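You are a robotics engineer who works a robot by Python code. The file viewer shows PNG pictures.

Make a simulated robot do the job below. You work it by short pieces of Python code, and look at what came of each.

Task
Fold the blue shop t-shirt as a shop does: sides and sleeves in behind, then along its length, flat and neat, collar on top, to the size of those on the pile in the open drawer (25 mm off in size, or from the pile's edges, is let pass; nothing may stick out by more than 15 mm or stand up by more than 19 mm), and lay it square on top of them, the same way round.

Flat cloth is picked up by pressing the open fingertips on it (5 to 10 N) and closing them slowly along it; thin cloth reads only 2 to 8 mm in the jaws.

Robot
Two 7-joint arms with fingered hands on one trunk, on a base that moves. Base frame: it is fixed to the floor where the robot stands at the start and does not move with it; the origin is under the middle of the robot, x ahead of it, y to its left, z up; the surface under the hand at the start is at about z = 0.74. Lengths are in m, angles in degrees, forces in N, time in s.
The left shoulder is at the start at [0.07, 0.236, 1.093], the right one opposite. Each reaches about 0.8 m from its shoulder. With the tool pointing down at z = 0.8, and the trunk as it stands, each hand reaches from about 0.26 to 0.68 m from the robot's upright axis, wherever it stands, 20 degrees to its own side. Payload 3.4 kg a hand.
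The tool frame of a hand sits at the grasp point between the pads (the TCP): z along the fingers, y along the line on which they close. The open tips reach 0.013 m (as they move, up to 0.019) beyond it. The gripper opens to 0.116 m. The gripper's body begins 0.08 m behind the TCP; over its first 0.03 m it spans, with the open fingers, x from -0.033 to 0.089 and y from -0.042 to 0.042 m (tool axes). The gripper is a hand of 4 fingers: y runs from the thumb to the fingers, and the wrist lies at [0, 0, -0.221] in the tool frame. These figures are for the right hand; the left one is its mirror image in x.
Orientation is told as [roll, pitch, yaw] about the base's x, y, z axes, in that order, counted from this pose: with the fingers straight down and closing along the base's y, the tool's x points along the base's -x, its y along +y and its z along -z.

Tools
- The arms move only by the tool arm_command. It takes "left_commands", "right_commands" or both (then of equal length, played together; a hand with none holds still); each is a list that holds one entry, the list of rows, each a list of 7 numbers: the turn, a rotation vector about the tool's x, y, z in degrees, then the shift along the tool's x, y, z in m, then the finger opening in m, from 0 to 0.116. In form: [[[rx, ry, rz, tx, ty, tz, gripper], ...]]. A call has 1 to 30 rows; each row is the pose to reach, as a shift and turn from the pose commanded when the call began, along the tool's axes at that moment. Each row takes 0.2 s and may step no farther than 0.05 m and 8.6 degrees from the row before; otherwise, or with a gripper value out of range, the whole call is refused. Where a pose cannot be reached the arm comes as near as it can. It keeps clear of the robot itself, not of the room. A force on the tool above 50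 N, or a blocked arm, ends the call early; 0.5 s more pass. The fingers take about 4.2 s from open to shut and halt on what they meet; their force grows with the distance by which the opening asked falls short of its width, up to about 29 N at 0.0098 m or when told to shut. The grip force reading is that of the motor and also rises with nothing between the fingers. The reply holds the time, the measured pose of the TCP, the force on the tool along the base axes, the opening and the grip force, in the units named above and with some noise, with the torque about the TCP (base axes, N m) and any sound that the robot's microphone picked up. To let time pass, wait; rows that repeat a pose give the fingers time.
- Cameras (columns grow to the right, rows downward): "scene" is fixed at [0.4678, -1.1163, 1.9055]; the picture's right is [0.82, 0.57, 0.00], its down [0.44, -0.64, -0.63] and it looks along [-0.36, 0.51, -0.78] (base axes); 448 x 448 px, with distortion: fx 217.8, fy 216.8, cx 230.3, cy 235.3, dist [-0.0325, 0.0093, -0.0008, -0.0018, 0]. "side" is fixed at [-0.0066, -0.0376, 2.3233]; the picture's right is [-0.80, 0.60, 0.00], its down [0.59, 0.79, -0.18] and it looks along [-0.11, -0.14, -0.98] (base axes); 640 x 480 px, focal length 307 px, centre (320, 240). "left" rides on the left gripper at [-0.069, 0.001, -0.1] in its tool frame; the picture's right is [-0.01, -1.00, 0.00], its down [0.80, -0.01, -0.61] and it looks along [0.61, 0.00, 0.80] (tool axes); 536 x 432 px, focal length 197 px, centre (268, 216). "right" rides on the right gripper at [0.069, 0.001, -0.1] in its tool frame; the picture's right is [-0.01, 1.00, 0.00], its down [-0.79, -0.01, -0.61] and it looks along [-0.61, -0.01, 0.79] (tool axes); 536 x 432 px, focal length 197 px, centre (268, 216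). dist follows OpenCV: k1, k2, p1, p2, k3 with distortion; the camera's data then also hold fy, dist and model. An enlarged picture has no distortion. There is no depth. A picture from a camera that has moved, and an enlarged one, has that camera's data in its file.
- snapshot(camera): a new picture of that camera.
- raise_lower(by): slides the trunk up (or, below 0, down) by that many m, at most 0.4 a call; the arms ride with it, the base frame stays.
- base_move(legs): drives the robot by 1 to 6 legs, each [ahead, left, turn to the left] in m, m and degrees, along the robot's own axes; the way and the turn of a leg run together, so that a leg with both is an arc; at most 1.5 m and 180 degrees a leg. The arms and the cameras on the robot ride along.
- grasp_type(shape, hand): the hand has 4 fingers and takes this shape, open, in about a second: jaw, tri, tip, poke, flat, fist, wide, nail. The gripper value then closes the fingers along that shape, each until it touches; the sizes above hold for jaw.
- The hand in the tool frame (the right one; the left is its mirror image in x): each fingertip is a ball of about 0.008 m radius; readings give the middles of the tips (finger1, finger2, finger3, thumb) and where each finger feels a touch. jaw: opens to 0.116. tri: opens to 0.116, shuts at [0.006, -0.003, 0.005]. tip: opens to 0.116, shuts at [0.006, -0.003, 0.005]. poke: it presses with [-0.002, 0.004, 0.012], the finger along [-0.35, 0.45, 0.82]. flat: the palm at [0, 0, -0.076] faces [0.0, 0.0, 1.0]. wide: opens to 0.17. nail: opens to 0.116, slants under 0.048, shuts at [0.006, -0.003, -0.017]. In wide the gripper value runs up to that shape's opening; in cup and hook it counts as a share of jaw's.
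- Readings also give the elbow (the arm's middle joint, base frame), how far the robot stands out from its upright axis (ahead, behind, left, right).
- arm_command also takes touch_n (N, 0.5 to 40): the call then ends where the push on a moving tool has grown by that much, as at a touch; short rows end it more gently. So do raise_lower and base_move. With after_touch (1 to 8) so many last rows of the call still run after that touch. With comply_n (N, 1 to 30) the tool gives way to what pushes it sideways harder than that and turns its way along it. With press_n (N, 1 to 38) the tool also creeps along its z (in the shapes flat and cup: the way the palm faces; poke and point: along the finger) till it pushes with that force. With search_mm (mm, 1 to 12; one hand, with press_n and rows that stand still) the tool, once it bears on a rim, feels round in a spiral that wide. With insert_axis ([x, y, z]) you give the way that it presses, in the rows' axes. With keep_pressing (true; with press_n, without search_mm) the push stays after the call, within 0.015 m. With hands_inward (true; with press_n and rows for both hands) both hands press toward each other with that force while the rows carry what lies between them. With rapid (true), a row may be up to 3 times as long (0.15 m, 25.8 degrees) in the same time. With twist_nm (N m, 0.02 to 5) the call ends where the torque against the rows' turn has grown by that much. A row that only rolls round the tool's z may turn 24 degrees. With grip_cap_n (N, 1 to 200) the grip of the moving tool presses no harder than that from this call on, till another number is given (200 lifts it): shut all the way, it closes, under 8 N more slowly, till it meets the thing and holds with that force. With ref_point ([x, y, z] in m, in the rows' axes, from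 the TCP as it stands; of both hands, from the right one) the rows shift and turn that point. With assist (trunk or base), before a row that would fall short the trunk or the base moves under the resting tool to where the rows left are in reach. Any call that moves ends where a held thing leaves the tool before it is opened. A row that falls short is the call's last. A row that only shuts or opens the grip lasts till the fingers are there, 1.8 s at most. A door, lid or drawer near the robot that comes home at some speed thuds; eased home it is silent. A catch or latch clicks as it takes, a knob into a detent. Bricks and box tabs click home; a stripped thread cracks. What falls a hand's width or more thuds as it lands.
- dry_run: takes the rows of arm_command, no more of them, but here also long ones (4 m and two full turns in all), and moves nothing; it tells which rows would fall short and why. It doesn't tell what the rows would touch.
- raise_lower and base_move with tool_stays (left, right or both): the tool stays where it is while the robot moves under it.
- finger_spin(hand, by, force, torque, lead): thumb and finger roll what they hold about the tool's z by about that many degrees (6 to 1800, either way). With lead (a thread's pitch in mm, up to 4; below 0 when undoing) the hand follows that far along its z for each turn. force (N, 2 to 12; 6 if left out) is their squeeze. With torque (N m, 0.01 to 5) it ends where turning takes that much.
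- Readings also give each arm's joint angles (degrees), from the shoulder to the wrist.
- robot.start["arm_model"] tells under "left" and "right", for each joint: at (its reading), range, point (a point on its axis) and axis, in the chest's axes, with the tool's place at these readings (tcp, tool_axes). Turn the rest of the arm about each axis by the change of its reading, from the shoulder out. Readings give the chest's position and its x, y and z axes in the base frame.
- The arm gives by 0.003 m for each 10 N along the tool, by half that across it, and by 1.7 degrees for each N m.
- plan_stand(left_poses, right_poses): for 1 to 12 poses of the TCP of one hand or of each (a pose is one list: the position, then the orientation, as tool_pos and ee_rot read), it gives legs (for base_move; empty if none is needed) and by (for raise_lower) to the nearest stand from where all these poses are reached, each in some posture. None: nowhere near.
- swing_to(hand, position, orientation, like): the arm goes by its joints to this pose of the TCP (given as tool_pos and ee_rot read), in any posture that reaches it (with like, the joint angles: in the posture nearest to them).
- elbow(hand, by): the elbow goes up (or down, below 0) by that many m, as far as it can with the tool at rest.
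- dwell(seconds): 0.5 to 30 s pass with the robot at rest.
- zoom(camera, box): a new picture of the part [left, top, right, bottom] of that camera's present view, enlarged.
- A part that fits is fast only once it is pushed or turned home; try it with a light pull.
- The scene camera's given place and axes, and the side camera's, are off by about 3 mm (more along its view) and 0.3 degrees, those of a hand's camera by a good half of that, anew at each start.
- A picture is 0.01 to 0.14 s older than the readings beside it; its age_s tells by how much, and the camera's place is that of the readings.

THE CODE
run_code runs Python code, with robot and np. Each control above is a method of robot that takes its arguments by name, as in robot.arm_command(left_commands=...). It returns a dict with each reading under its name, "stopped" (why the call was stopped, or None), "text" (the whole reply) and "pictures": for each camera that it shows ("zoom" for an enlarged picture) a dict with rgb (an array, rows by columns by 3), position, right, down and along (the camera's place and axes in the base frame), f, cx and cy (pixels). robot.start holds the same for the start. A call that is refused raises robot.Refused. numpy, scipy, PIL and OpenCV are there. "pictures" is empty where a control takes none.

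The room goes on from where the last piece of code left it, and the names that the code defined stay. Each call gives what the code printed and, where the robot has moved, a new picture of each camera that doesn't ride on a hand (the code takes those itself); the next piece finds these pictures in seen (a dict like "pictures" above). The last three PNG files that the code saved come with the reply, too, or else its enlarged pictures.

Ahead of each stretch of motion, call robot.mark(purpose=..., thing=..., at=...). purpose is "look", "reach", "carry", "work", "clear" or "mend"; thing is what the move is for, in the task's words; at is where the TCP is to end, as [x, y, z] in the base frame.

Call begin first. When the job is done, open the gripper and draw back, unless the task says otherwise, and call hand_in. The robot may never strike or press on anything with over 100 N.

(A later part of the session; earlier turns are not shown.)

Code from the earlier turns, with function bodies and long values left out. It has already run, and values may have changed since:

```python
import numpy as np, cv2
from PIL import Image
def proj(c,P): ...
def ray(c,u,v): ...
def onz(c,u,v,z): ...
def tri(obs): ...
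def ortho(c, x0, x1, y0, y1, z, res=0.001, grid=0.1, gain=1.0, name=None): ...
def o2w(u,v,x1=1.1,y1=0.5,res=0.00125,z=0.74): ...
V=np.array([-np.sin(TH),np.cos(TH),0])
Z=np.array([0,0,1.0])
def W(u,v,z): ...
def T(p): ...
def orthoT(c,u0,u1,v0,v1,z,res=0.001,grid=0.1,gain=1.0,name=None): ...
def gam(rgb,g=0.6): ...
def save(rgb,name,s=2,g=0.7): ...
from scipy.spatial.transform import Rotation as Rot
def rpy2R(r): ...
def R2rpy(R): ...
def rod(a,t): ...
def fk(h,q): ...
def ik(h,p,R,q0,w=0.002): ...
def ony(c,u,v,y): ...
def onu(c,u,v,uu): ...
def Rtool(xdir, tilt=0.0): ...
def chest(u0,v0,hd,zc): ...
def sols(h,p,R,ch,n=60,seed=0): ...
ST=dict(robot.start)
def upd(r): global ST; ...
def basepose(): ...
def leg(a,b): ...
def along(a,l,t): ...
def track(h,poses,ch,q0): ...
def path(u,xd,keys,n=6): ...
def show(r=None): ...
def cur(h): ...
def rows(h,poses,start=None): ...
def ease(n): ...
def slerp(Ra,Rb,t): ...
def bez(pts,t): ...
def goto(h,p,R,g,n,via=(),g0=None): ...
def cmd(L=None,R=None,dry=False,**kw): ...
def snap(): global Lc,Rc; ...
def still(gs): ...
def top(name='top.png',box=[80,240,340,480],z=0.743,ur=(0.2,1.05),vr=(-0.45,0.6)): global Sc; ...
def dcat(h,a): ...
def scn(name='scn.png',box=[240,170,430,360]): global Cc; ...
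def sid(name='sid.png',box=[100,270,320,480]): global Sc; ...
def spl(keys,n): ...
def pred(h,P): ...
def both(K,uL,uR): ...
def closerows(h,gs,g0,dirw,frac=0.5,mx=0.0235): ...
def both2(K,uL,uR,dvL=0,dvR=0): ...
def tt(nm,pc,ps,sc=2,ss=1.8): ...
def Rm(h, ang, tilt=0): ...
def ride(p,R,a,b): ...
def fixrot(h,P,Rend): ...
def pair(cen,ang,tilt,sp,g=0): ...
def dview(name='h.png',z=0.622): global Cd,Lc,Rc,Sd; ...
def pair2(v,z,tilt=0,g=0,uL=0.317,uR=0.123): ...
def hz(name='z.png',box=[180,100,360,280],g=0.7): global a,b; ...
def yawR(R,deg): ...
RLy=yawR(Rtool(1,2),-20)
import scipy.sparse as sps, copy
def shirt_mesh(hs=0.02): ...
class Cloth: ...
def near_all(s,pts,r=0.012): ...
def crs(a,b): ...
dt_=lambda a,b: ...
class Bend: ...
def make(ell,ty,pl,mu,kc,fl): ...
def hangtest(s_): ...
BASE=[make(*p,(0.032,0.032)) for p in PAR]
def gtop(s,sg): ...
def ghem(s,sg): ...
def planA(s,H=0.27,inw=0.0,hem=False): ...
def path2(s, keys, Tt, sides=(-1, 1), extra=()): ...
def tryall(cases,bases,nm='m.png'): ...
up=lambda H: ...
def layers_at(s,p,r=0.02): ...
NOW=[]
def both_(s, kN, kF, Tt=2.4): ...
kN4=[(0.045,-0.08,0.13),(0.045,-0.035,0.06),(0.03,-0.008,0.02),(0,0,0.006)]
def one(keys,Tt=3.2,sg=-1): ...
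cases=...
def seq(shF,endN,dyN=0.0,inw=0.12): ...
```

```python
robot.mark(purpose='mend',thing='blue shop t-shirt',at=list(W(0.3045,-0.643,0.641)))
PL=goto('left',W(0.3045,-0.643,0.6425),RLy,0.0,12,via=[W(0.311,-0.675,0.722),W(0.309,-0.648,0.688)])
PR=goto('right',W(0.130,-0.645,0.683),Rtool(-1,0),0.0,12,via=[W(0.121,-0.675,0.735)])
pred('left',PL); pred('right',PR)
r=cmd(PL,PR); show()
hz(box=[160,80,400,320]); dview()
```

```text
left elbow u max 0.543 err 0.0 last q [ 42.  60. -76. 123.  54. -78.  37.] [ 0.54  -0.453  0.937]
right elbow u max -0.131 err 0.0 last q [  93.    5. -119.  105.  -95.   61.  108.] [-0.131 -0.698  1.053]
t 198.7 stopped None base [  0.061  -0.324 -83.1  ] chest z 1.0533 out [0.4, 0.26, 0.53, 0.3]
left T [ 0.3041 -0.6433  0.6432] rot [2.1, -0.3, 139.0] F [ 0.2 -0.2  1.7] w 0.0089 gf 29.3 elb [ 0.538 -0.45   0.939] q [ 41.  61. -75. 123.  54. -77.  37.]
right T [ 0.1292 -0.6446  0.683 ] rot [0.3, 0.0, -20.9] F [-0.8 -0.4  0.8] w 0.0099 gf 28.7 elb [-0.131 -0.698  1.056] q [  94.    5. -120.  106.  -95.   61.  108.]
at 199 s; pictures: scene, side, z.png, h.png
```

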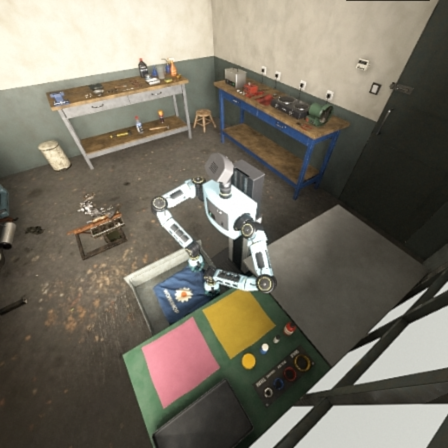

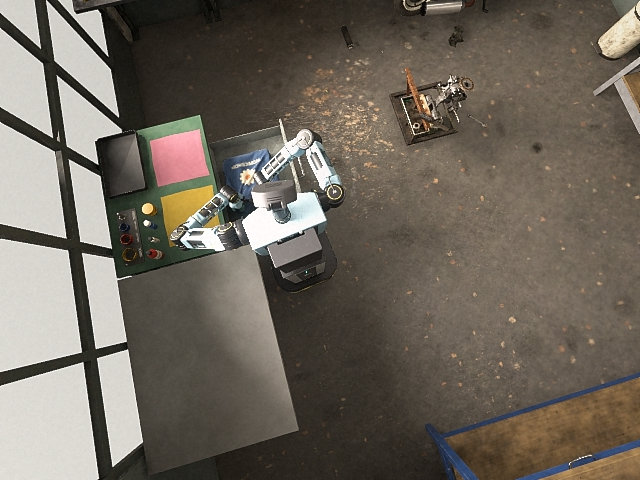

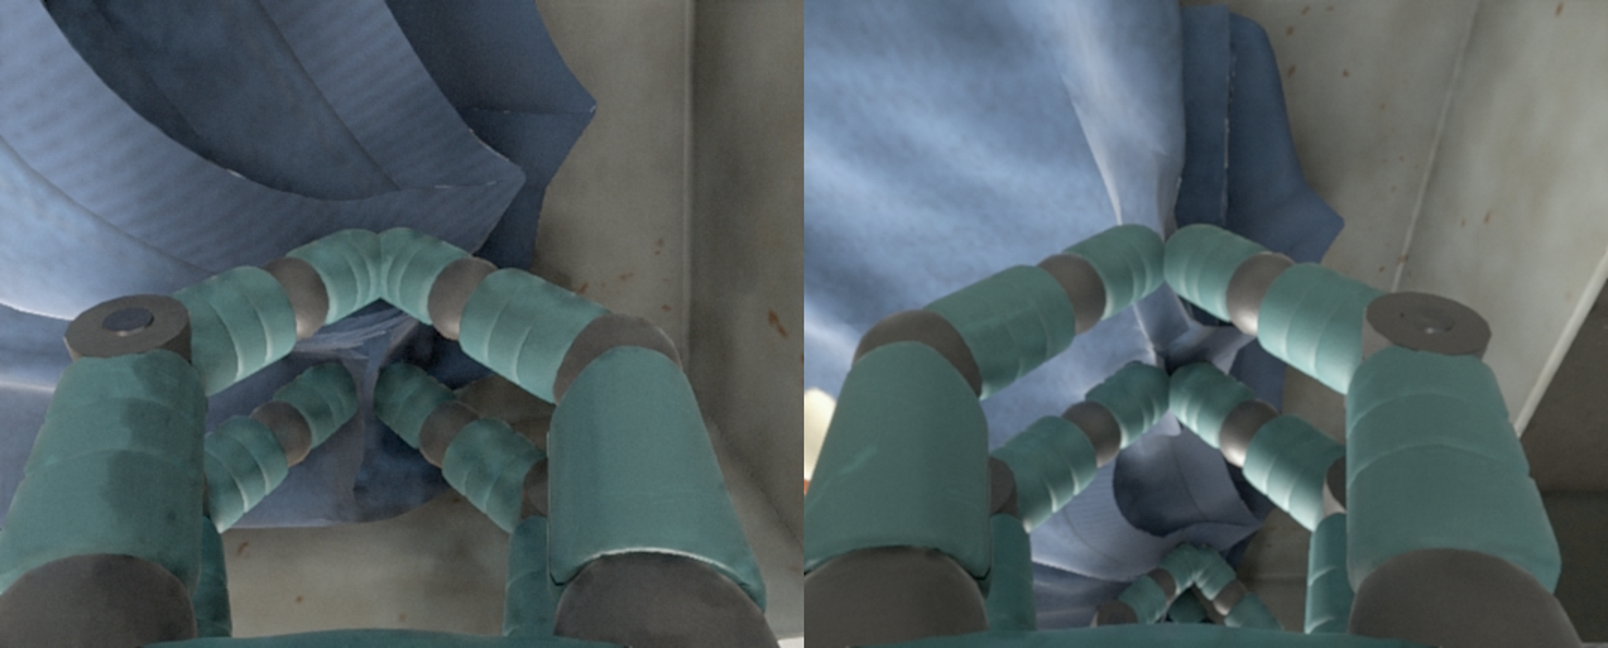

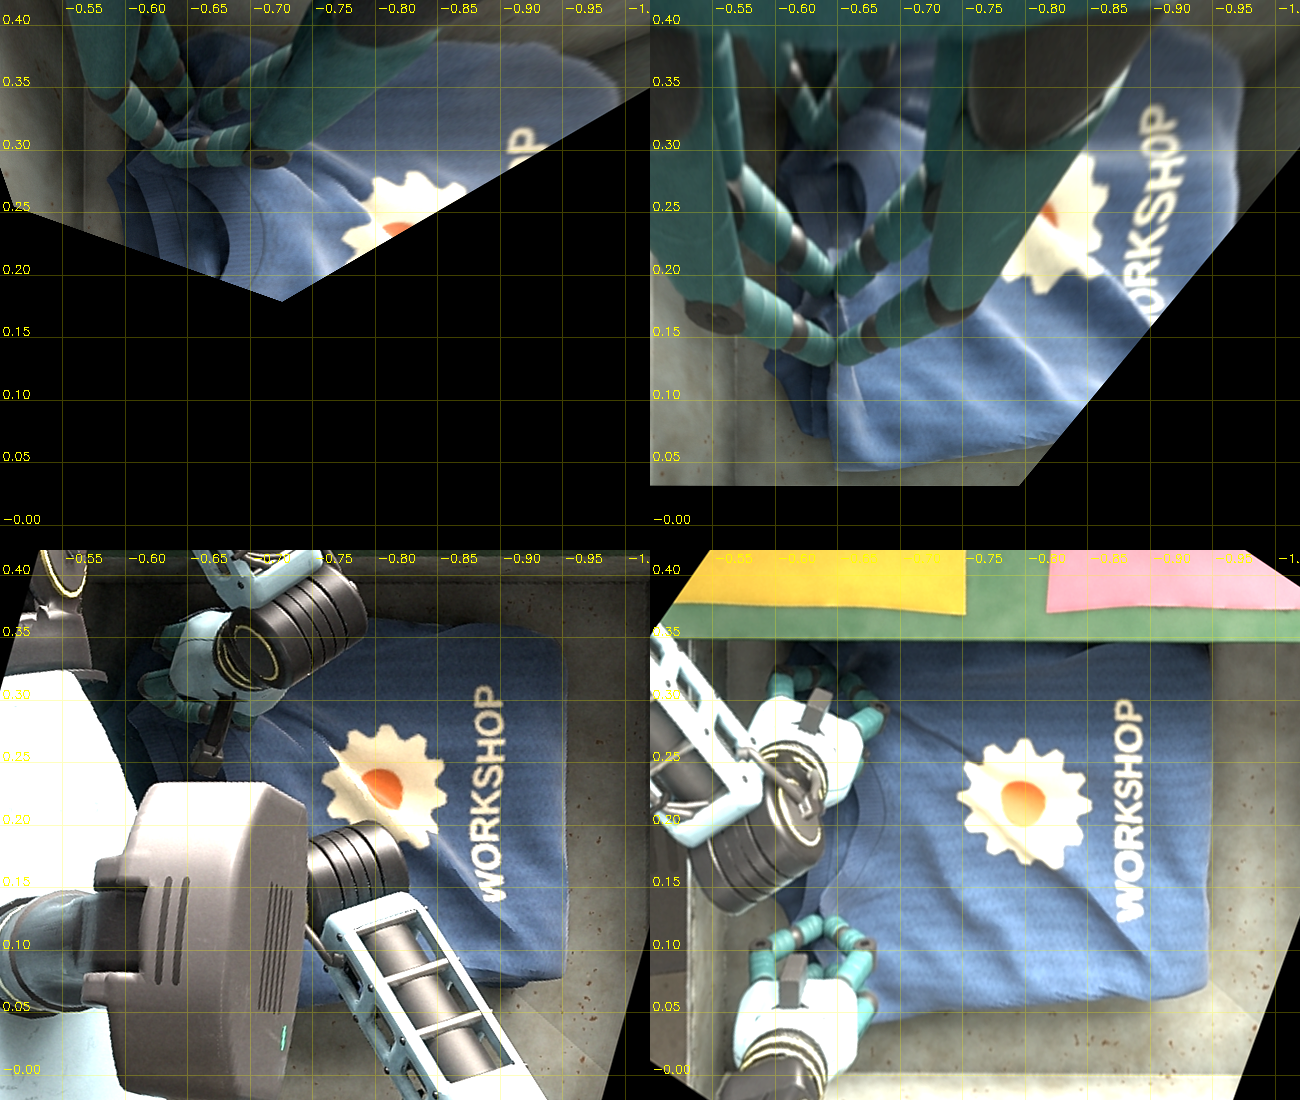

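```python
r=upd(robot.arm_command(left_commands=still([0.0,0.0,0.0,0.014,0.024,0.034,0.044]),press_n=5)); show()
robot.mark(purpose='mend',thing='blue shop t-shirt',at=list(W(0.30,-0.625,0.695)))
PL=goto('left',W(0.30,-0.625,0.695),Rtool(1,10),0.044,9,via=[W(0.305,-0.643,0.685)])
p0_,R0_=cur('right')
PR=[(p0_,R0_,0.0)]*3+goto('right',W(0.124,-0.682,0.728),Rtool(-1,0),0.0,6)
r=cmd(PL,PR); show()
hz(box=[140,40,400,300]); dview()
```

```text
t 202.3 stopped None base [  0.061  -0.324 -83.1  ] chest z 1.0532 out [0.41, 0.26, 0.53, 0.3]
left T [ 0.3035 -0.6432  0.64  ] rot [2.3, -0.2, 139.0] F [0.4 0.1 2.9] w 0.0459 gf 0.1 elb [ 0.538 -0.449  0.937] q [ 40.  60. -75. 123.  53. -77.  37.]
right T [ 0.1291 -0.6446  0.683 ] rot [0.3, -0.1, -20.9] F [-0.8 -0.3  0.9] w 0.0099 gf 29.0 elb [-0.131 -0.698  1.056] q [  94.    5. -120.  106.  -95.   61.  108.]
t 204.9 stopped None base [  0.061  -0.324 -83.1  ] chest z 1.0532 out [0.42, 0.26, 0.54, 0.32]
left T [ 0.3005 -0.6254  0.6936] rot [9.5, 0.1, 158.5] F [-0.3  0.7 -0.3] w 0.0436 gf 0.1 elb [ 0.554 -0.426  0.958] q [ 38.  68. -70. 139.  47. -80.  63.]
right T [ 0.1247 -0.682   0.7279] rot [-0.1, 0.2, -21.5] F [-1.  -0.4  0.3] w 0.0099 gf 29.0 elb [-0.152 -0.699  1.079] q [  98.    9. -115.  104.  -88.   65.  100.]
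at 205 s; pictures: scene, side, z.png, h.png
```

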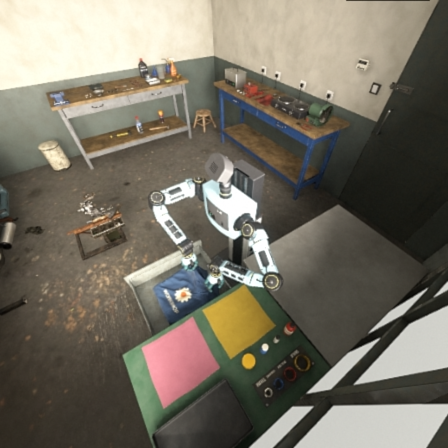

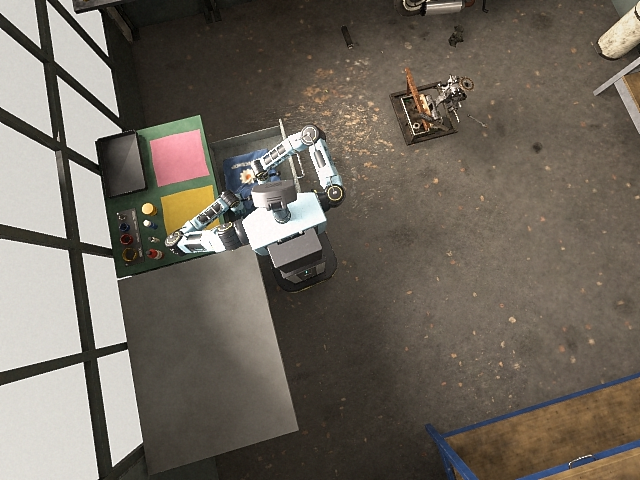

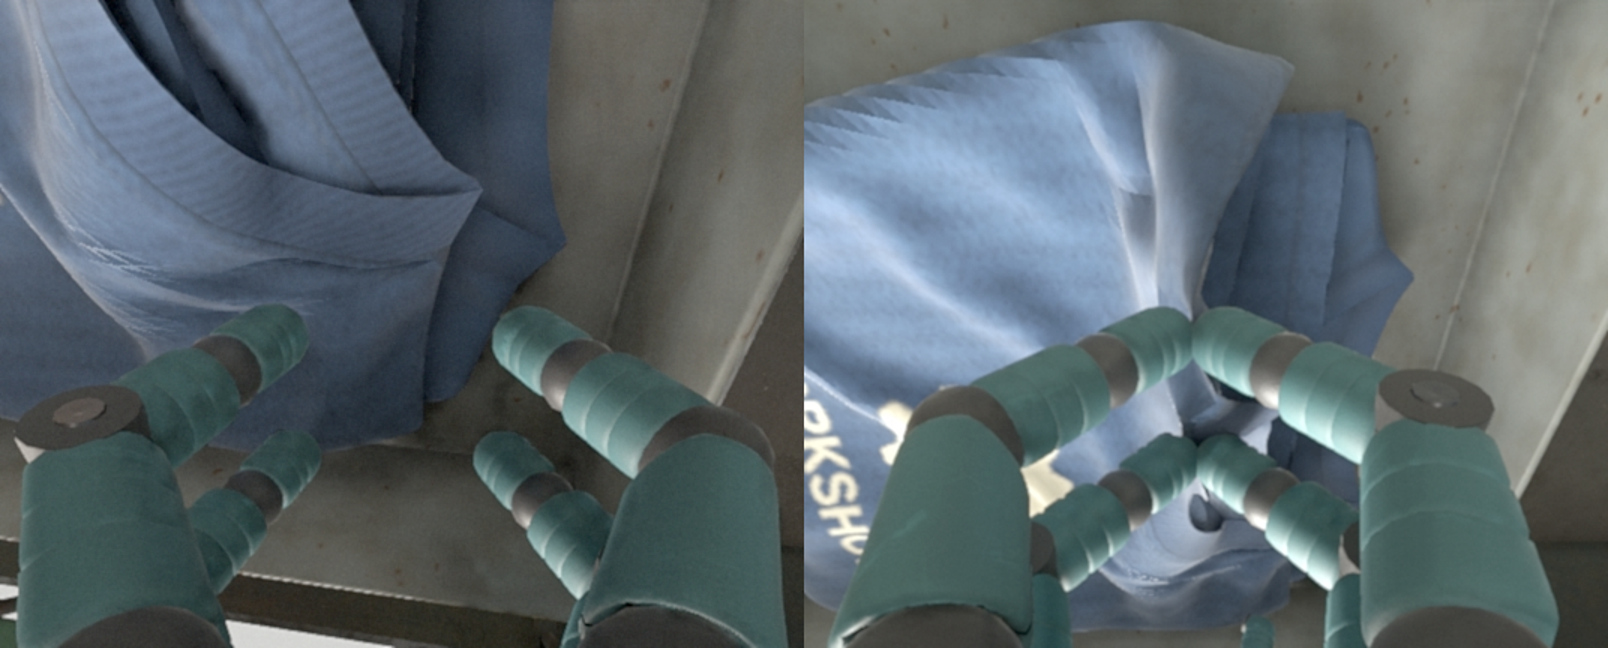

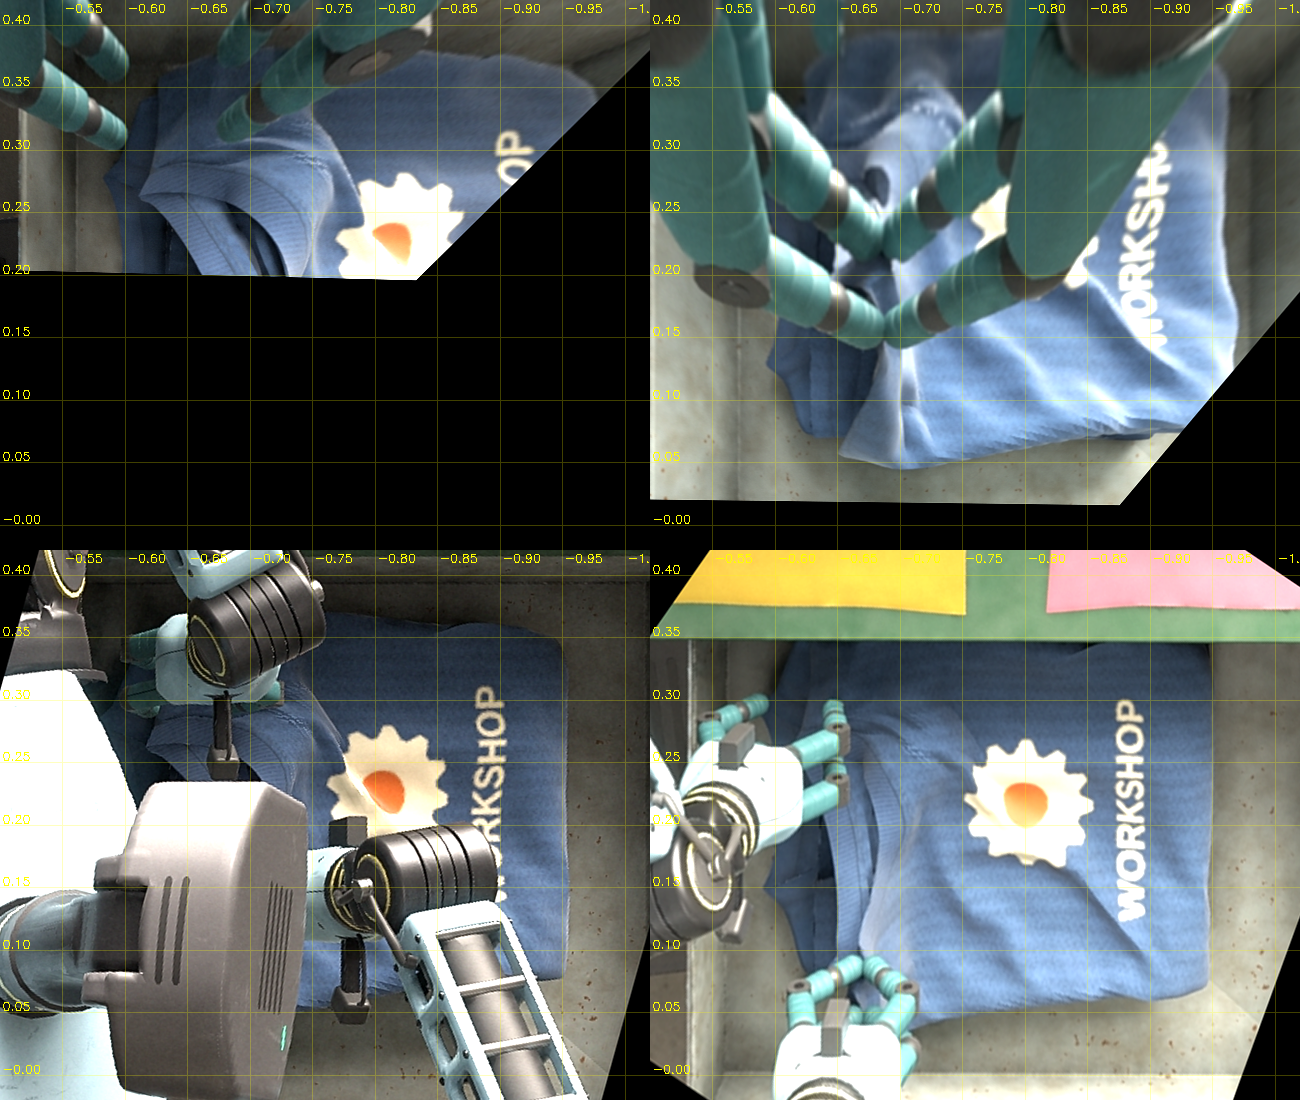

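```python
pc_=proj(seen['side'],W(0.28,-0.64,0.64)); x_,y_=int(pc_[0]),int(pc_[1])
S5=robot.zoom(camera='side',box=[x_-40,y_-30,x_+40,y_+30])['pictures']['zoom']
Lz=robot.zoom(camera='left',box=[190,50,350,230])['pictures']['zoom']
pc_=proj(seen['scene'],W(0.28,-0.64,0.64)); x_,y_=int(pc_[0]),int(pc_[1])
C5=robot.zoom(camera='scene',box=[x_-30,y_-30,x_+30,y_+30])['pictures']['zoom']
ims=[orthoT(c,0.2,0.40,-0.72,-0.56,0.63,res=0.0003,grid=0.02,gain=g_) for c,g_ in ((S5,2.8),(Lz,1.9),(C5,1.7))]
Image.fromarray(np.hstack(ims)).save('o.png'); print(T(Lz['position']),T(S5['position']),T(C5['position']))
```

```text
[ 0.2321 -0.6088  0.7928] [ 0.0075 -0.0374  2.3233] [ 0.8413 -0.8701  1.9055]
at 205 s; pictures: o.png
```

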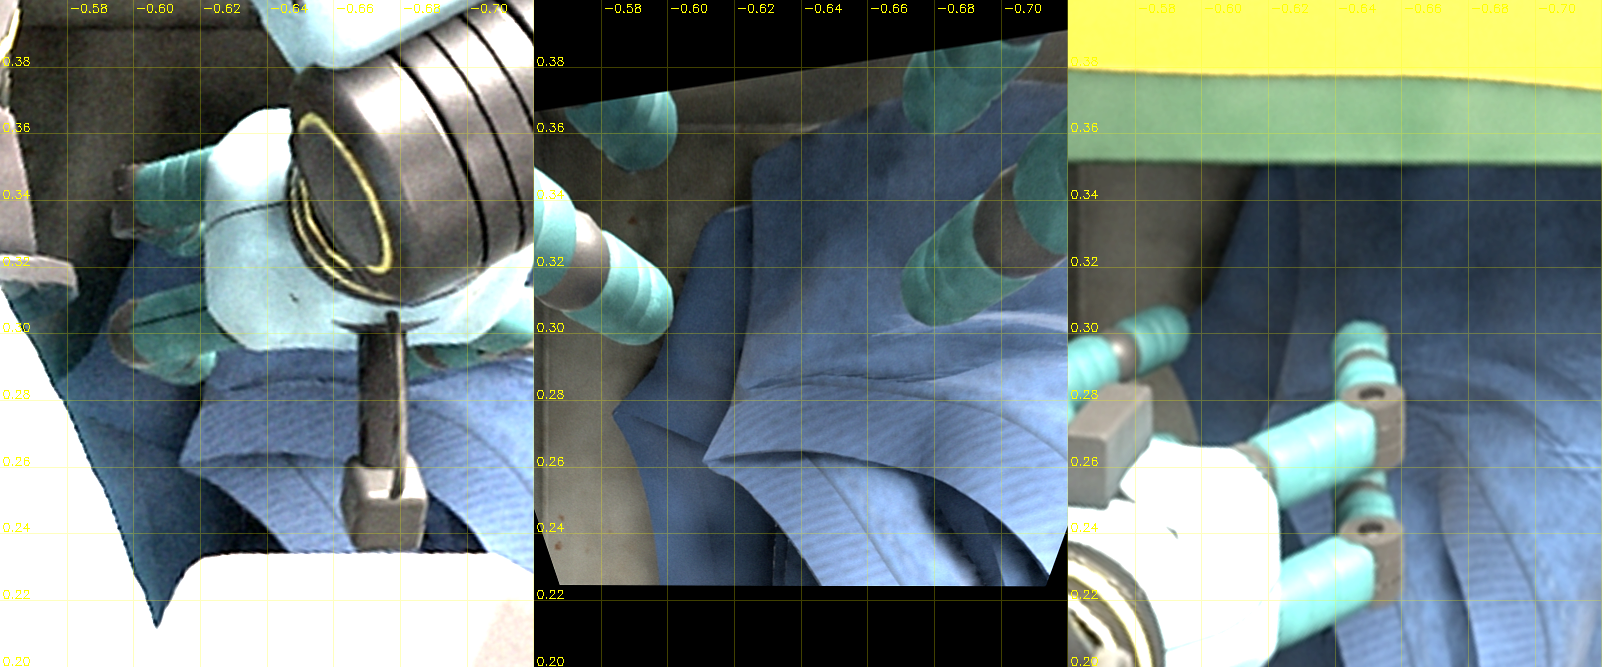

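```python
def Rtp(xd,tilt,pitch,yaw=0): return Rot.from_rotvec(Z*np.radians(yaw)).as_matrix()@Rot.from_rotvec(V*np.radians(pitch)).as_matrix()@Rtool(xd,tilt)
robot.mark(purpose='mend',thing='blue shop t-shirt',at=list(W(0.14,-0.685,0.80)))
PL=goto('left',W(0.295,-0.615,0.712),Rtp(1,18,18),0.044,8)
PR=goto('right',W(0.14,-0.685,0.80),Rtool(-1,0),0.0,8)
pred('left',PL); pred('right',PR); print(cmd(PL,PR,dry=True)['text'])
```

```text
left elbow u max 0.578 err 0.0002 last q [ 31.  87. -68. 144.  51. -47.  61.] [ 0.578 -0.365  1.024]
right elbow u max -0.151 err 0.0 last q [ 104.   10. -108.  104.  -80.   72.   97.] [-0.151 -0.693  1.111]
left hand would fall short: row 8 (row 8: joint 4 at its end (1 is at the shoulder); short by 0.004 m and 0.0 degrees; the last pose is in reach with the trunk moved by 0.05 m; with assist the robot looks for a place from which the rows are in reach)
left fingertips at the last pose, as now bent (base frame): [[0.025, -0.702, 0.723], [0.058, -0.715, 0.711], [0.074, -0.66, 0.693], [0.04, -0.647, 0.705]]
right fingertips at the last pose, as now bent (base frame): [[-0.135, -0.676, 0.798], [-0.099, -0.69, 0.798], [-0.104, -0.703, 0.798], [-0.14, -0.689, 0.798]]
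at 205 s; pictures: scene, side
```

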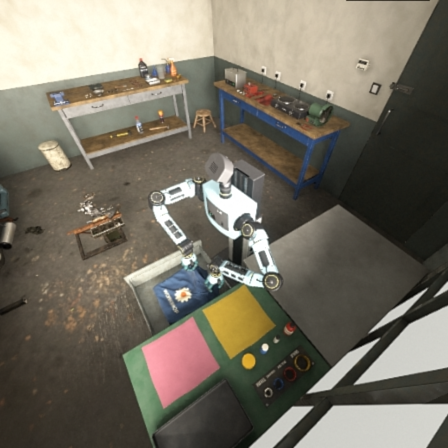

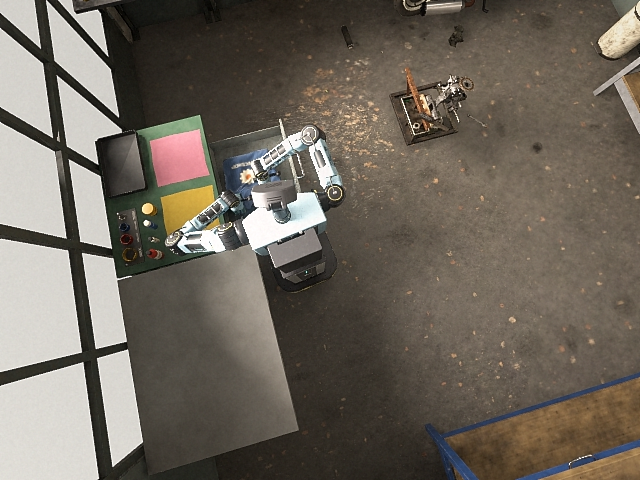

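```python
chn=(np.array(ST['chest position'])+Z*0.07,np.array(ST['chest axes']).T)
def chk(h,keys,chn=None):
    chn=chn or (np.array(ST['chest position']),np.array(ST['chest axes']).T)
    for k,s in zip(keys,track(h,keys,chn,ST[h+'_joint angles'])): print(h,np.round(T(k[0]),3),'err %.4f'%s[1],np.round(s[0]),np.round(s[3],2))
chk('left',[(W(0.295,-0.615,0.73),Rtp(1,18,18)),(W(0.28,-0.63,0.69),Rtp(1,28,25)),(W(0.27,-0.655,0.675),Rtp(1,30,25)),(W(0.19,-0.68,0.76),Rtp(1,15,30)),(W(0.2,-0.645,0.68),Rtp(1,15,25)),(W(0.31,-0.62,0.645),Rtp(1,10,0))],chn)
chk('right',[(W(0.14,-0.685,0.80),Rtp(-1,0,0)),(W(0.08,-0.66,0.72),Rtp(-1,0,-10)),(W(0.24,-0.67,0.76),Rtp(-1,0,-15)),(W(0.23,-0.64,0.69),Rtp(-1,0,-15)),(W(0.12,-0.62,0.64),Rtp(-1,0,0))],chn)
r=upd(robot.raise_lower(by=0.07)); show()
hz(box=[140,20,400,280]); dview()
```

```text
left [ 0.295 -0.615  0.73 ] err 0.0000 [ 29.  81. -75. 137.  41. -43.  63.] [ 0.57 -0.38  1.07]
left [ 0.28 -0.63  0.69] err 0.0000 [ 15.  76. -72. 128.  15. -27.  81.] [ 0.56 -0.37  1.03]
left [ 0.27  -0.655  0.675] err 0.0000 [ 16.  69. -71. 122.  13. -28.  80.] [ 0.55 -0.38  1.01]
left [ 0.19 -0.68  0.76] err 0.0000 [ 35.  60. -68. 127.  56. -51.  60.] [ 0.54 -0.44  1.  ]
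left [ 0.2   -0.645  0.68 ] err 0.0000 [ 26.  57. -74. 122.  40. -46.  63.] [ 0.53 -0.42  0.97]
left [ 0.31  -0.62   0.645] err 0.0000 [ 28.  61. -77. 121.  32. -65.  62.] [ 0.54 -0.42  0.99]
right [ 0.14  -0.685  0.8  ] err 0.0000 [  97.    7. -114.  101.  -87.   66.   98.] [-0.14 -0.7   1.15]
right [ 0.08 -0.66  0.72] err 0.0000 [  89.   22. -124.  114. -110.   49.  106.] [-0.21 -0.69  1.1 ]
right [ 0.24 -0.67  0.76] err 0.0000 [  85.   -1. -112.   89.  -98.   54.  101.] [-0.1  -0.69  1.09]
right [ 0.23 -0.64  0.69] err 0.0000 [  77.   -4. -119.   88. -108.   48.  107.] [-0.09 -0.68  1.05]
right [ 0.12 -0.62  0.64] err 0.0000 [  77.    1. -128.   95. -109.   54.  111.] [-0.11 -0.68  1.05]
t 206.4 stopped None base [  0.061  -0.324 -83.1  ] chest z 1.1233 out [0.42, 0.26, 0.54, 0.32]
left T [ 0.2998 -0.6254  0.7632] rot [9.5, 0.1, 158.4] F [0.4 0.3 0.1] w 0.0436 gf 0.0 elb [ 0.554 -0.426  1.028] q [ 38.  68. -71. 138.  47. -80.  63.]
right T [ 0.1245 -0.6825  0.7972] rot [-0.1, 0.2, -21.5] F [-0.4 -0.1 -0.2] w 0.0099 gf 29.2 elb [-0.151 -0.698  1.15 ] q [  98.    9. -116.  104.  -88.   65.  100.]
at 207 s; pictures: scene, side, z.png, h.png
```

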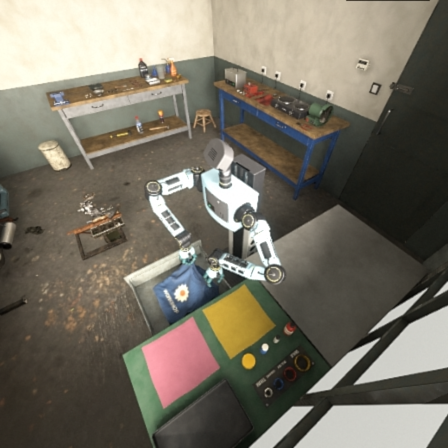

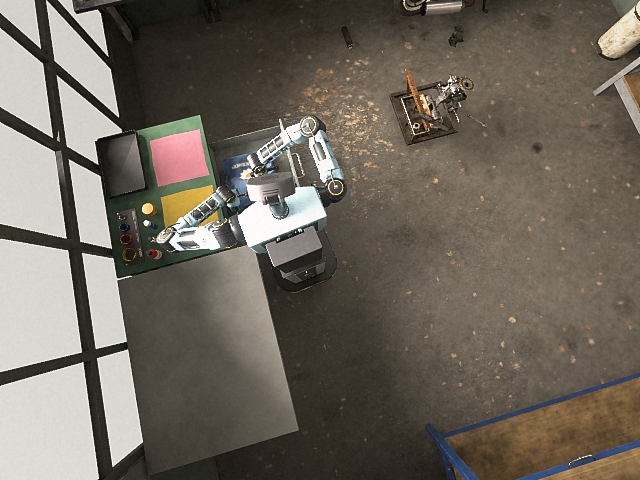

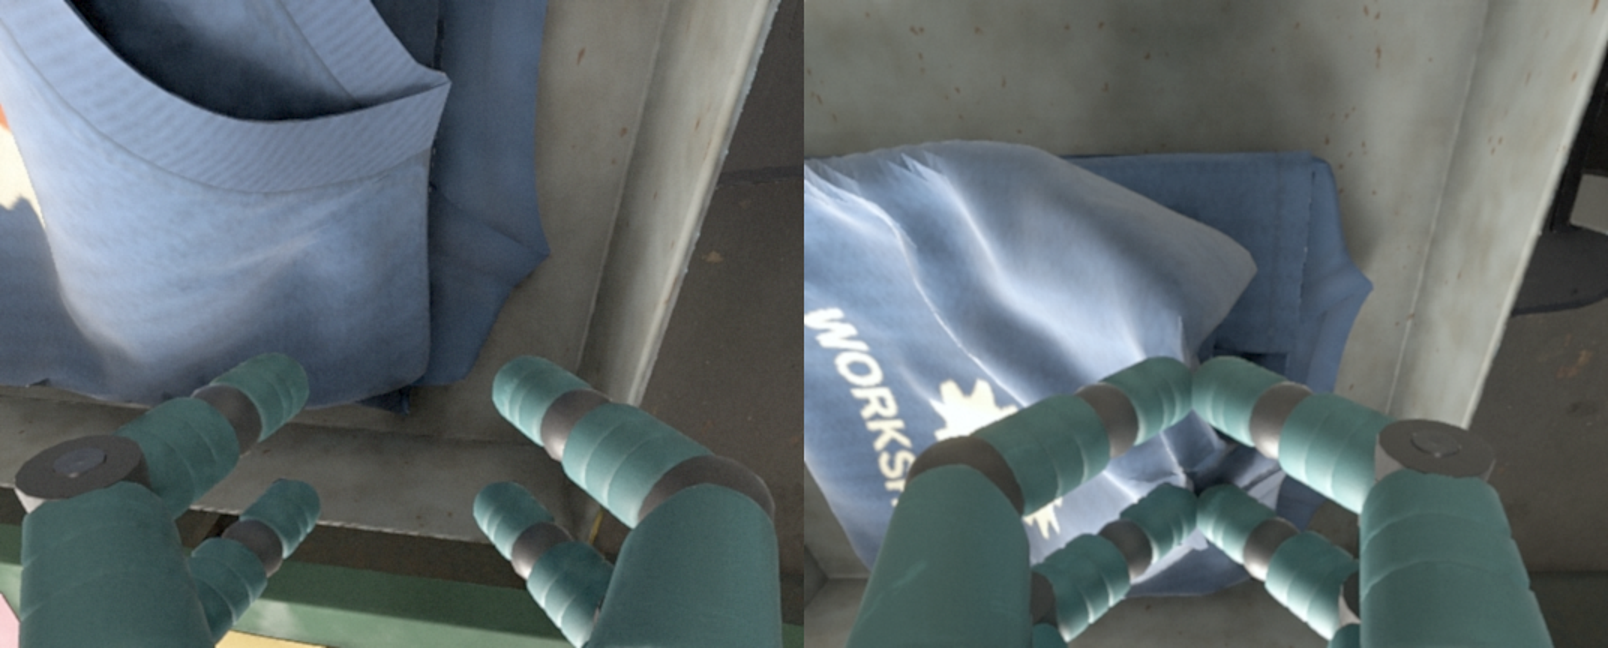

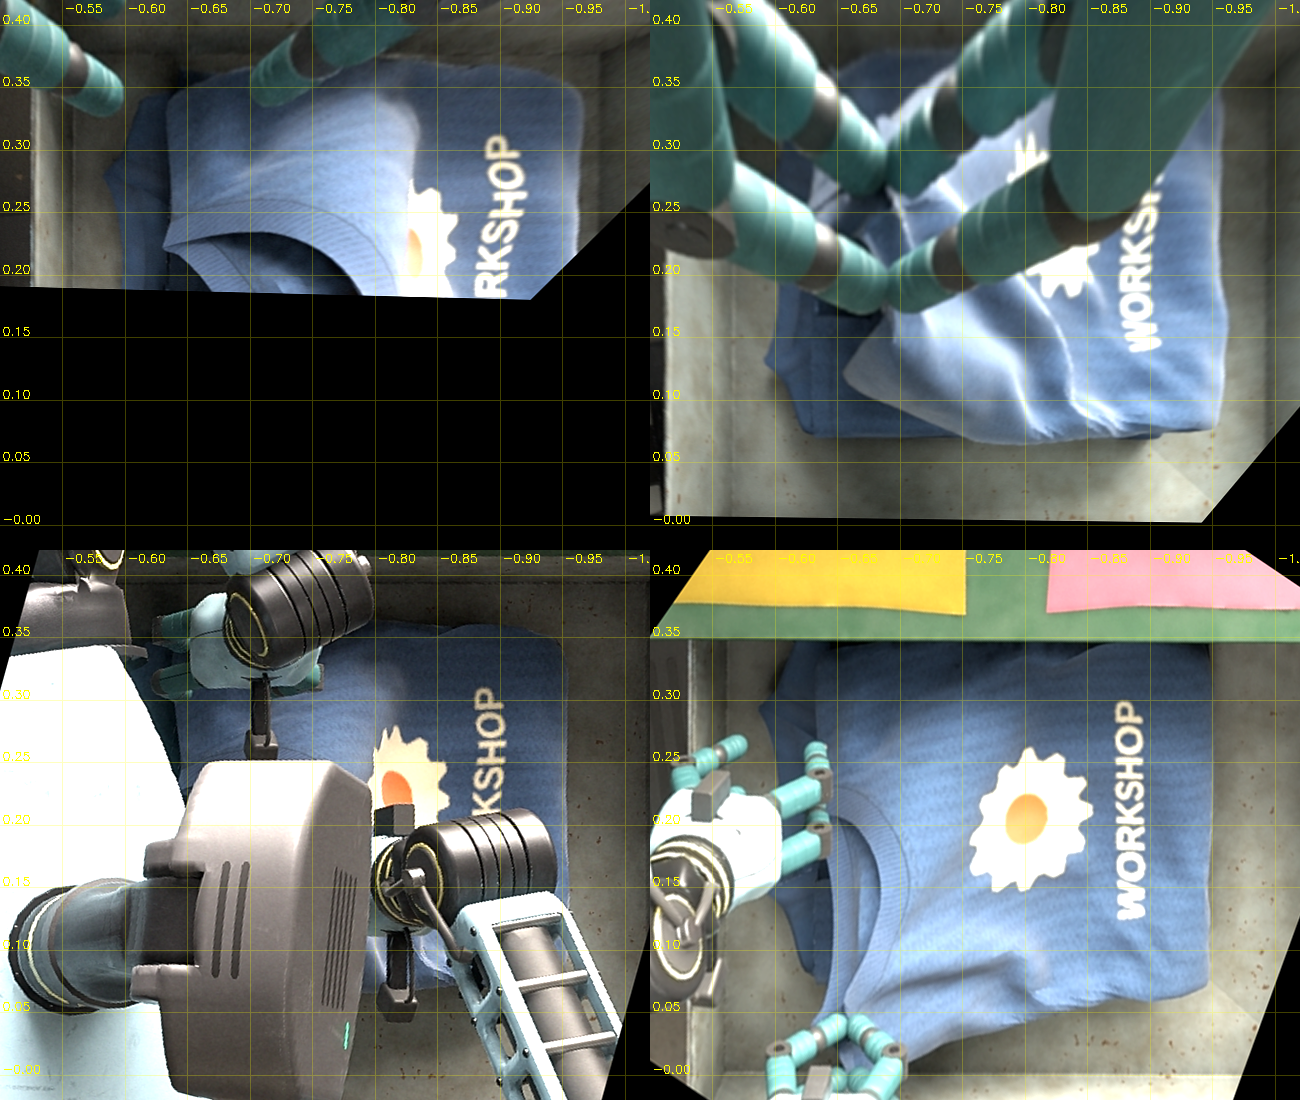

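```python
La=robot.zoom(camera='left',box=[180,20,360,200])['pictures']['zoom']
robot.mark(purpose='mend',thing='blue shop t-shirt',at=list(W(0.275,-0.602,0.725)))
PL=goto('left',W(0.275,-0.602,0.725),Rtp(1,25,25),0.05,8,g0=0.044)
print(cmd(PL,None,dry=True)['text'][:300])
r=cmd(PL,None); show()
Lb=robot.zoom(camera='left',box=[160,80,360,280])['pictures']['zoom']
save(np.hstack([La['rgb'],Lb['rgb']]),'z.png',1.7,0.7)
```

```text
every row is in reach
left fingertips at the last pose, as now bent (base frame): [[0.015, -0.684, 0.741], [0.047, -0.696, 0.725], [0.056, -0.642, 0.702], [0.024, -0.629, 0.718]]
t 208.9 stopped None base [  0.061  -0.324 -83.1  ] chest z 1.1233 out [0.42, 0.26, 0.57, 0.32]
left T [ 0.2757 -0.6023  0.7265] rot [25.3, -25.0, 158.4] F [ 0.5  0.1 -0.3] w 0.0485 gf 0.1 elb [ 0.573 -0.362  1.073] q [ 20.  84. -76. 138.  18. -30.  81.]
right T [ 0.1245 -0.6825  0.7979] rot [-0.1, 0.2, -21.5] F [-0.6 -0.2 -0.1] w 0.0099 gf 29.1 elb [-0.152 -0.699  1.15 ] q [  98.    9. -116.  104.  -88.   65.  100.]
at 209 s; pictures: scene, side, z.png
```

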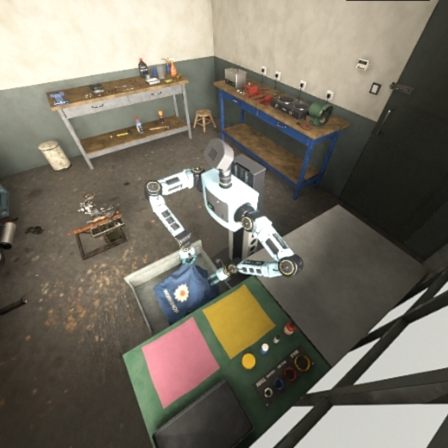

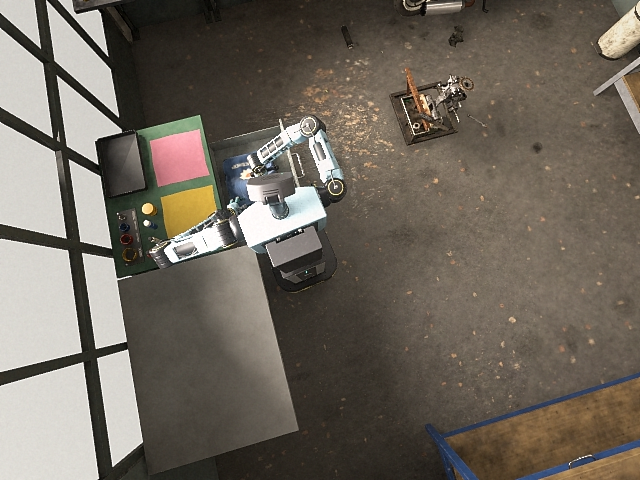

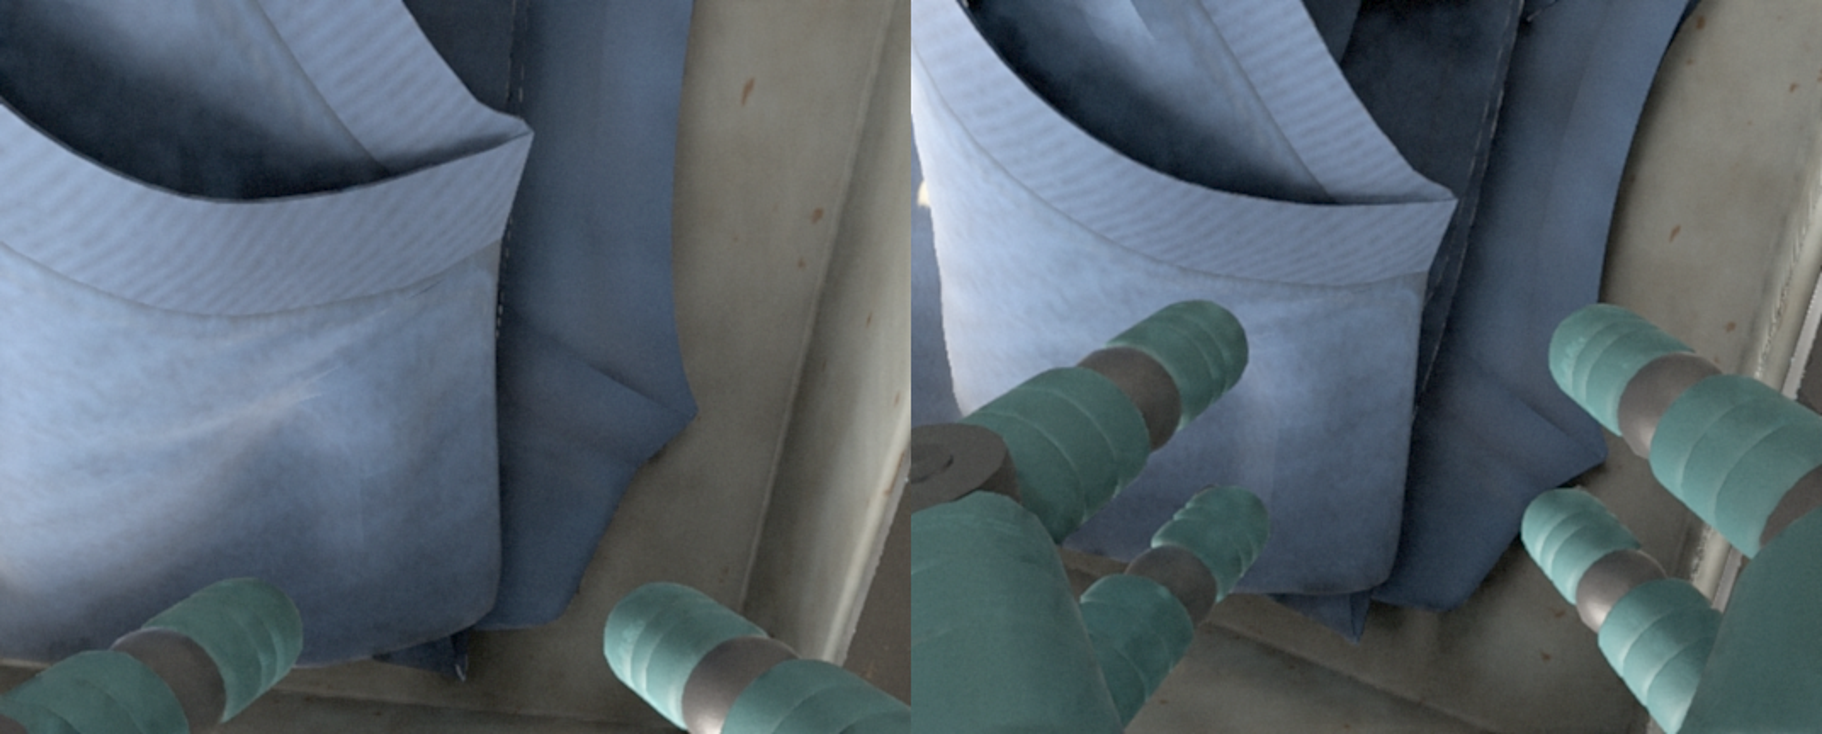

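```python
def t2(nm,pa,pb,sc=1.7,A=None,B=None):
    A=A or La; B=B or Lb
    p,e=tri([(A,pa[0]/sc,pa[1]/sc),(B,pb[0]/sc-536,pb[1]/sc)]); print(nm,np.round(T(p),4),np.round(e,4)); return p
tip_=t2('tip',(533,133),(1456,199)); jn_=t2('junction',(499,243),(1426,270)); t2('inner',(388,174),(1337,203)); t2('piletip',(697,413),(1606,457)); t2('hemcorner',(462,681),(1358,643)); t2('topcorner',(490,612),(1386,580))
# shoulder edge: planes through each camera and the edge
def plane(c,p1,p2):
    d1=ray(c,*p1); d2=ray(c,*p2)
    if isinstance(d1,tuple): d1,d2=d1[1],d2[1]
    return np.cross(d1,d2)
nB=plane(Lb,(1421/1.7-536,330/1.7),(1405/1.7-536,500/1.7))
for py,px_ in ((300,497),(380,496),(460,498),(540,500)):
    d=ray(La,px_/1.7,py/1.7); d=d[1] if isinstance(d,tuple) else d
    t=(Lb['position']-La['position'])@nB/(d@nB); print(np.round(T(La['position']+t*d),4))
```

```text
tip [ 0.2231 -0.6265  0.6574] [0.0004 0.0004]
junction [ 0.2409 -0.6329  0.6526] [0.0007 0.0007]
inner [ 0.2295 -0.6535  0.6681] [0.0005 0.0005]
piletip [ 0.2831 -0.5801  0.6049] [0.0001 0.0001]
hemcorner [ 0.3649 -0.6437  0.623 ] [0.0009 0.0009]
topcorner [ 0.3346 -0.6339  0.6339] [0.0005 0.0005]
[ 0.2528 -0.634   0.6449]
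[ 0.2704 -0.6342  0.6399]
[ 0.2901 -0.6331  0.6372]
[ 0.3128 -0.6319  0.6341]
at 209 s; pictures: none, as the robot has not moved
```

```python
RL45=Rtp(1,45,25)
chk('left',[(W(0.262,-0.608,0.738),Rtp(1,35,25)),(W(0.255,-0.615,0.735),RL45),(W(0.245,-0.67,0.69),RL45),(W(0.19,-0.70,0.77),Rtp(1,35,30)),(W(0.19,-0.665,0.68),Rtp(1,30,25)),(W(0.31,-0.635,0.645),Rtp(1,20,0))])
def handpts(h,p,R,g):
    sx=-1 if h=='left' else 1; hw=0.051+0.3*g; o={}
    for nm,q in (('tip+',(0.019,g/2+0.008,0.005)),('tip-',(0.019,-g/2-0.008,0.005)),('tip+b',(-0.019,g/2+0.008,0.005)),('tip-b',(-0.019,-g/2-0.008,0.005)),('kn+',(0.027,hw,-0.05)),('kn-',(0.027,-hw,-0.05)),('kn+b',(-0.027,hw,-0.05)),('kn-b',(-0.027,-hw,-0.05)),('cam',(sx*0.09,0,-0.1)),('box',(-sx*0.055,0,-0.11)),('wrist',(0,0,-0.221))):
        o[nm]=np.round(T(p+R@np.array(q)),3).tolist()
    return o
print(handpts('left',W(0.255,-0.615,0.735),RL45,0.04)); print(handpts('left',W(0.245,-0.67,0.69),RL45,0.04))
PL=goto('left',W(0.255,-0.615,0.735),RL45,0.04,7,g0=0.05); PR=goto('right',W(0.142,-0.695,0.828),Rtool(-1,0),0.0,7)
print(cmd(PL,PR,dry=True)['text'][:400])
```

```text
left [ 0.262 -0.608  0.738] err 0.0000 [ 12.  81. -74. 141. -10. -35. 102.] [ 0.57 -0.36  1.06]
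left [ 0.255 -0.615  0.735] err 0.0000 [  5.  76. -74. 138. -35. -41. 117.] [ 0.56 -0.35  1.03]
left [ 0.245 -0.67   0.69 ] err 0.0000 [ 12.  64. -75. 123. -27. -36. 111.] [ 0.54 -0.38  0.98]
left [ 0.19 -0.7   0.77] err 0.0000 [ 33.  62. -77. 133.  15. -44.  90.] [ 0.54 -0.43  1.  ]
left [ 0.19  -0.665  0.68 ] err 0.0000 [ 26.  56. -82. 122.   7. -42.  89.] [ 0.52 -0.42  0.97]
left [ 0.31  -0.635  0.645] err 0.0000 [ 31.  63. -86. 122.  18. -59.  73.] [ 0.54 -0.42  0.99]
{'tip+': [0.279, -0.638, 0.742], 'tip-': [0.262, -0.599, 0.706], 'tip+b': [0.245, -0.638, 0.758], 'tip-b': [0.228, -0.599, 0.722], 'kn+': [0.313, -0.624, 0.796], 'kn-': [0.276, -0.535, 0.715], 'kn+b': [0.264, -0.624, 0.819], 'kn-b': [0.227, -0.535, 0.738], 'cam': [0.203, -0.544, 0.837], 'box': [0.338, -0.537, 0.782], 'wrist': [0.321, -0.459, 0.877]}
{'tip+': [0.269, -0.693, 0.697], 'tip-': [0.252, -0.654, 0.661], 'tip+b': [0.235, -0.693, 0.713], 'tip-b': [0.218, -0.654, 0.677], 'kn+': [0.303, -0.679, 0.751], 'kn-': [0.266, -0.59, 0.67], 'kn+b': [0.254, -0.679, 0.774], 'kn-b': [0.217, -0.59, 0.693], 'cam': [0.193, -0.599, 0.792], 'box': [0.328, -0.592, 0.737], 'wrist': [0.311, -0.514, 0.832]}
every row is in reach
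left fingertips at the last pose, as now bent (base frame): [[-0.004, -0.687, 0.76], [0.028, -0.699, 0.744], [0.027, -0.649, 0.702], [-0.005, -0.638, 0.718]]
right fingertips at the last pose, as now bent (base frame): [[-0.136, -0.686, 0.826], [-0.101, -0.7, 0.826], [-0.106, -0.713, 0.827], [-0.141, -0.699, 0.826]]
at 209 s; pictures: scene, side
```

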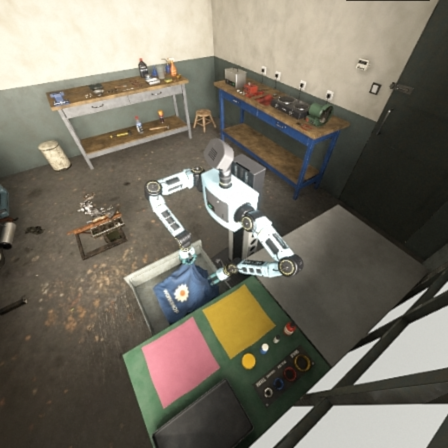

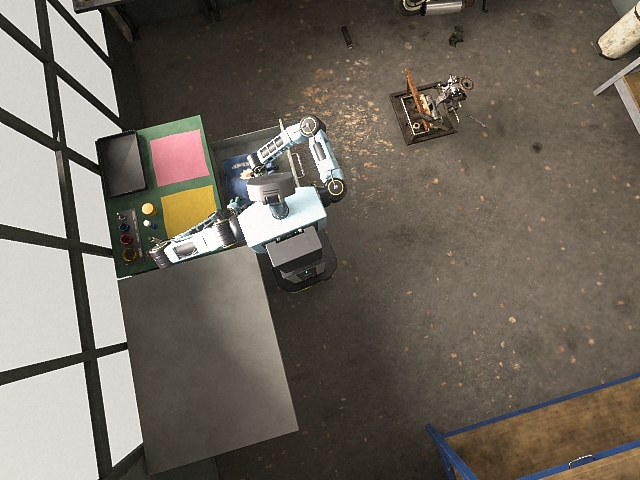

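```python
robot.mark(purpose='mend',thing='blue shop t-shirt',at=list(W(0.255,-0.615,0.735)))
r=cmd(PL,PR); show()
Lb=robot.zoom(camera='left',box=[160,80,360,280])['pictures']['zoom']
pc_=proj(seen['scene'],W(0.24,-0.65,0.68)); x_,y_=int(pc_[0]),int(pc_[1])
C5=robot.zoom(camera='scene',box=[x_-25,y_-25,x_+25,y_+25])['pictures']['zoom']
Rb=robot.zoom(camera='right',box=[200,150,340,290])['pictures']['zoom']
save(np.hstack([C5['rgb'][:432],Lb['rgb']]),'z.png',1.7,0.7); save(Rb['rgb'],'r.png',1.5,0.7)
```

```text
t 210.7 stopped None base [  0.061  -0.324 -83.1  ] chest z 1.1233 out [0.43, 0.26, 0.56, 0.3]
left T [ 0.2554 -0.6151  0.7342] rot [45.1, -24.7, 158.9] F [ 0.7  0.2 -0.6] w 0.0409 gf 0.0 elb [ 0.56  -0.353  1.031] q [  4.  76. -74. 138. -36. -41. 117.]
right T [ 0.1421 -0.6942  0.828 ] rot [-0.3, -0.1, -21.5] F [-1.3 -0.7 -0.3] w 0.0099 gf 29.1 elb [-0.144 -0.697  1.16 ] q [ 100.    8. -112.  101.  -84.   68.   97.]
at 211 s; pictures: scene, side, z.png, r.png
```

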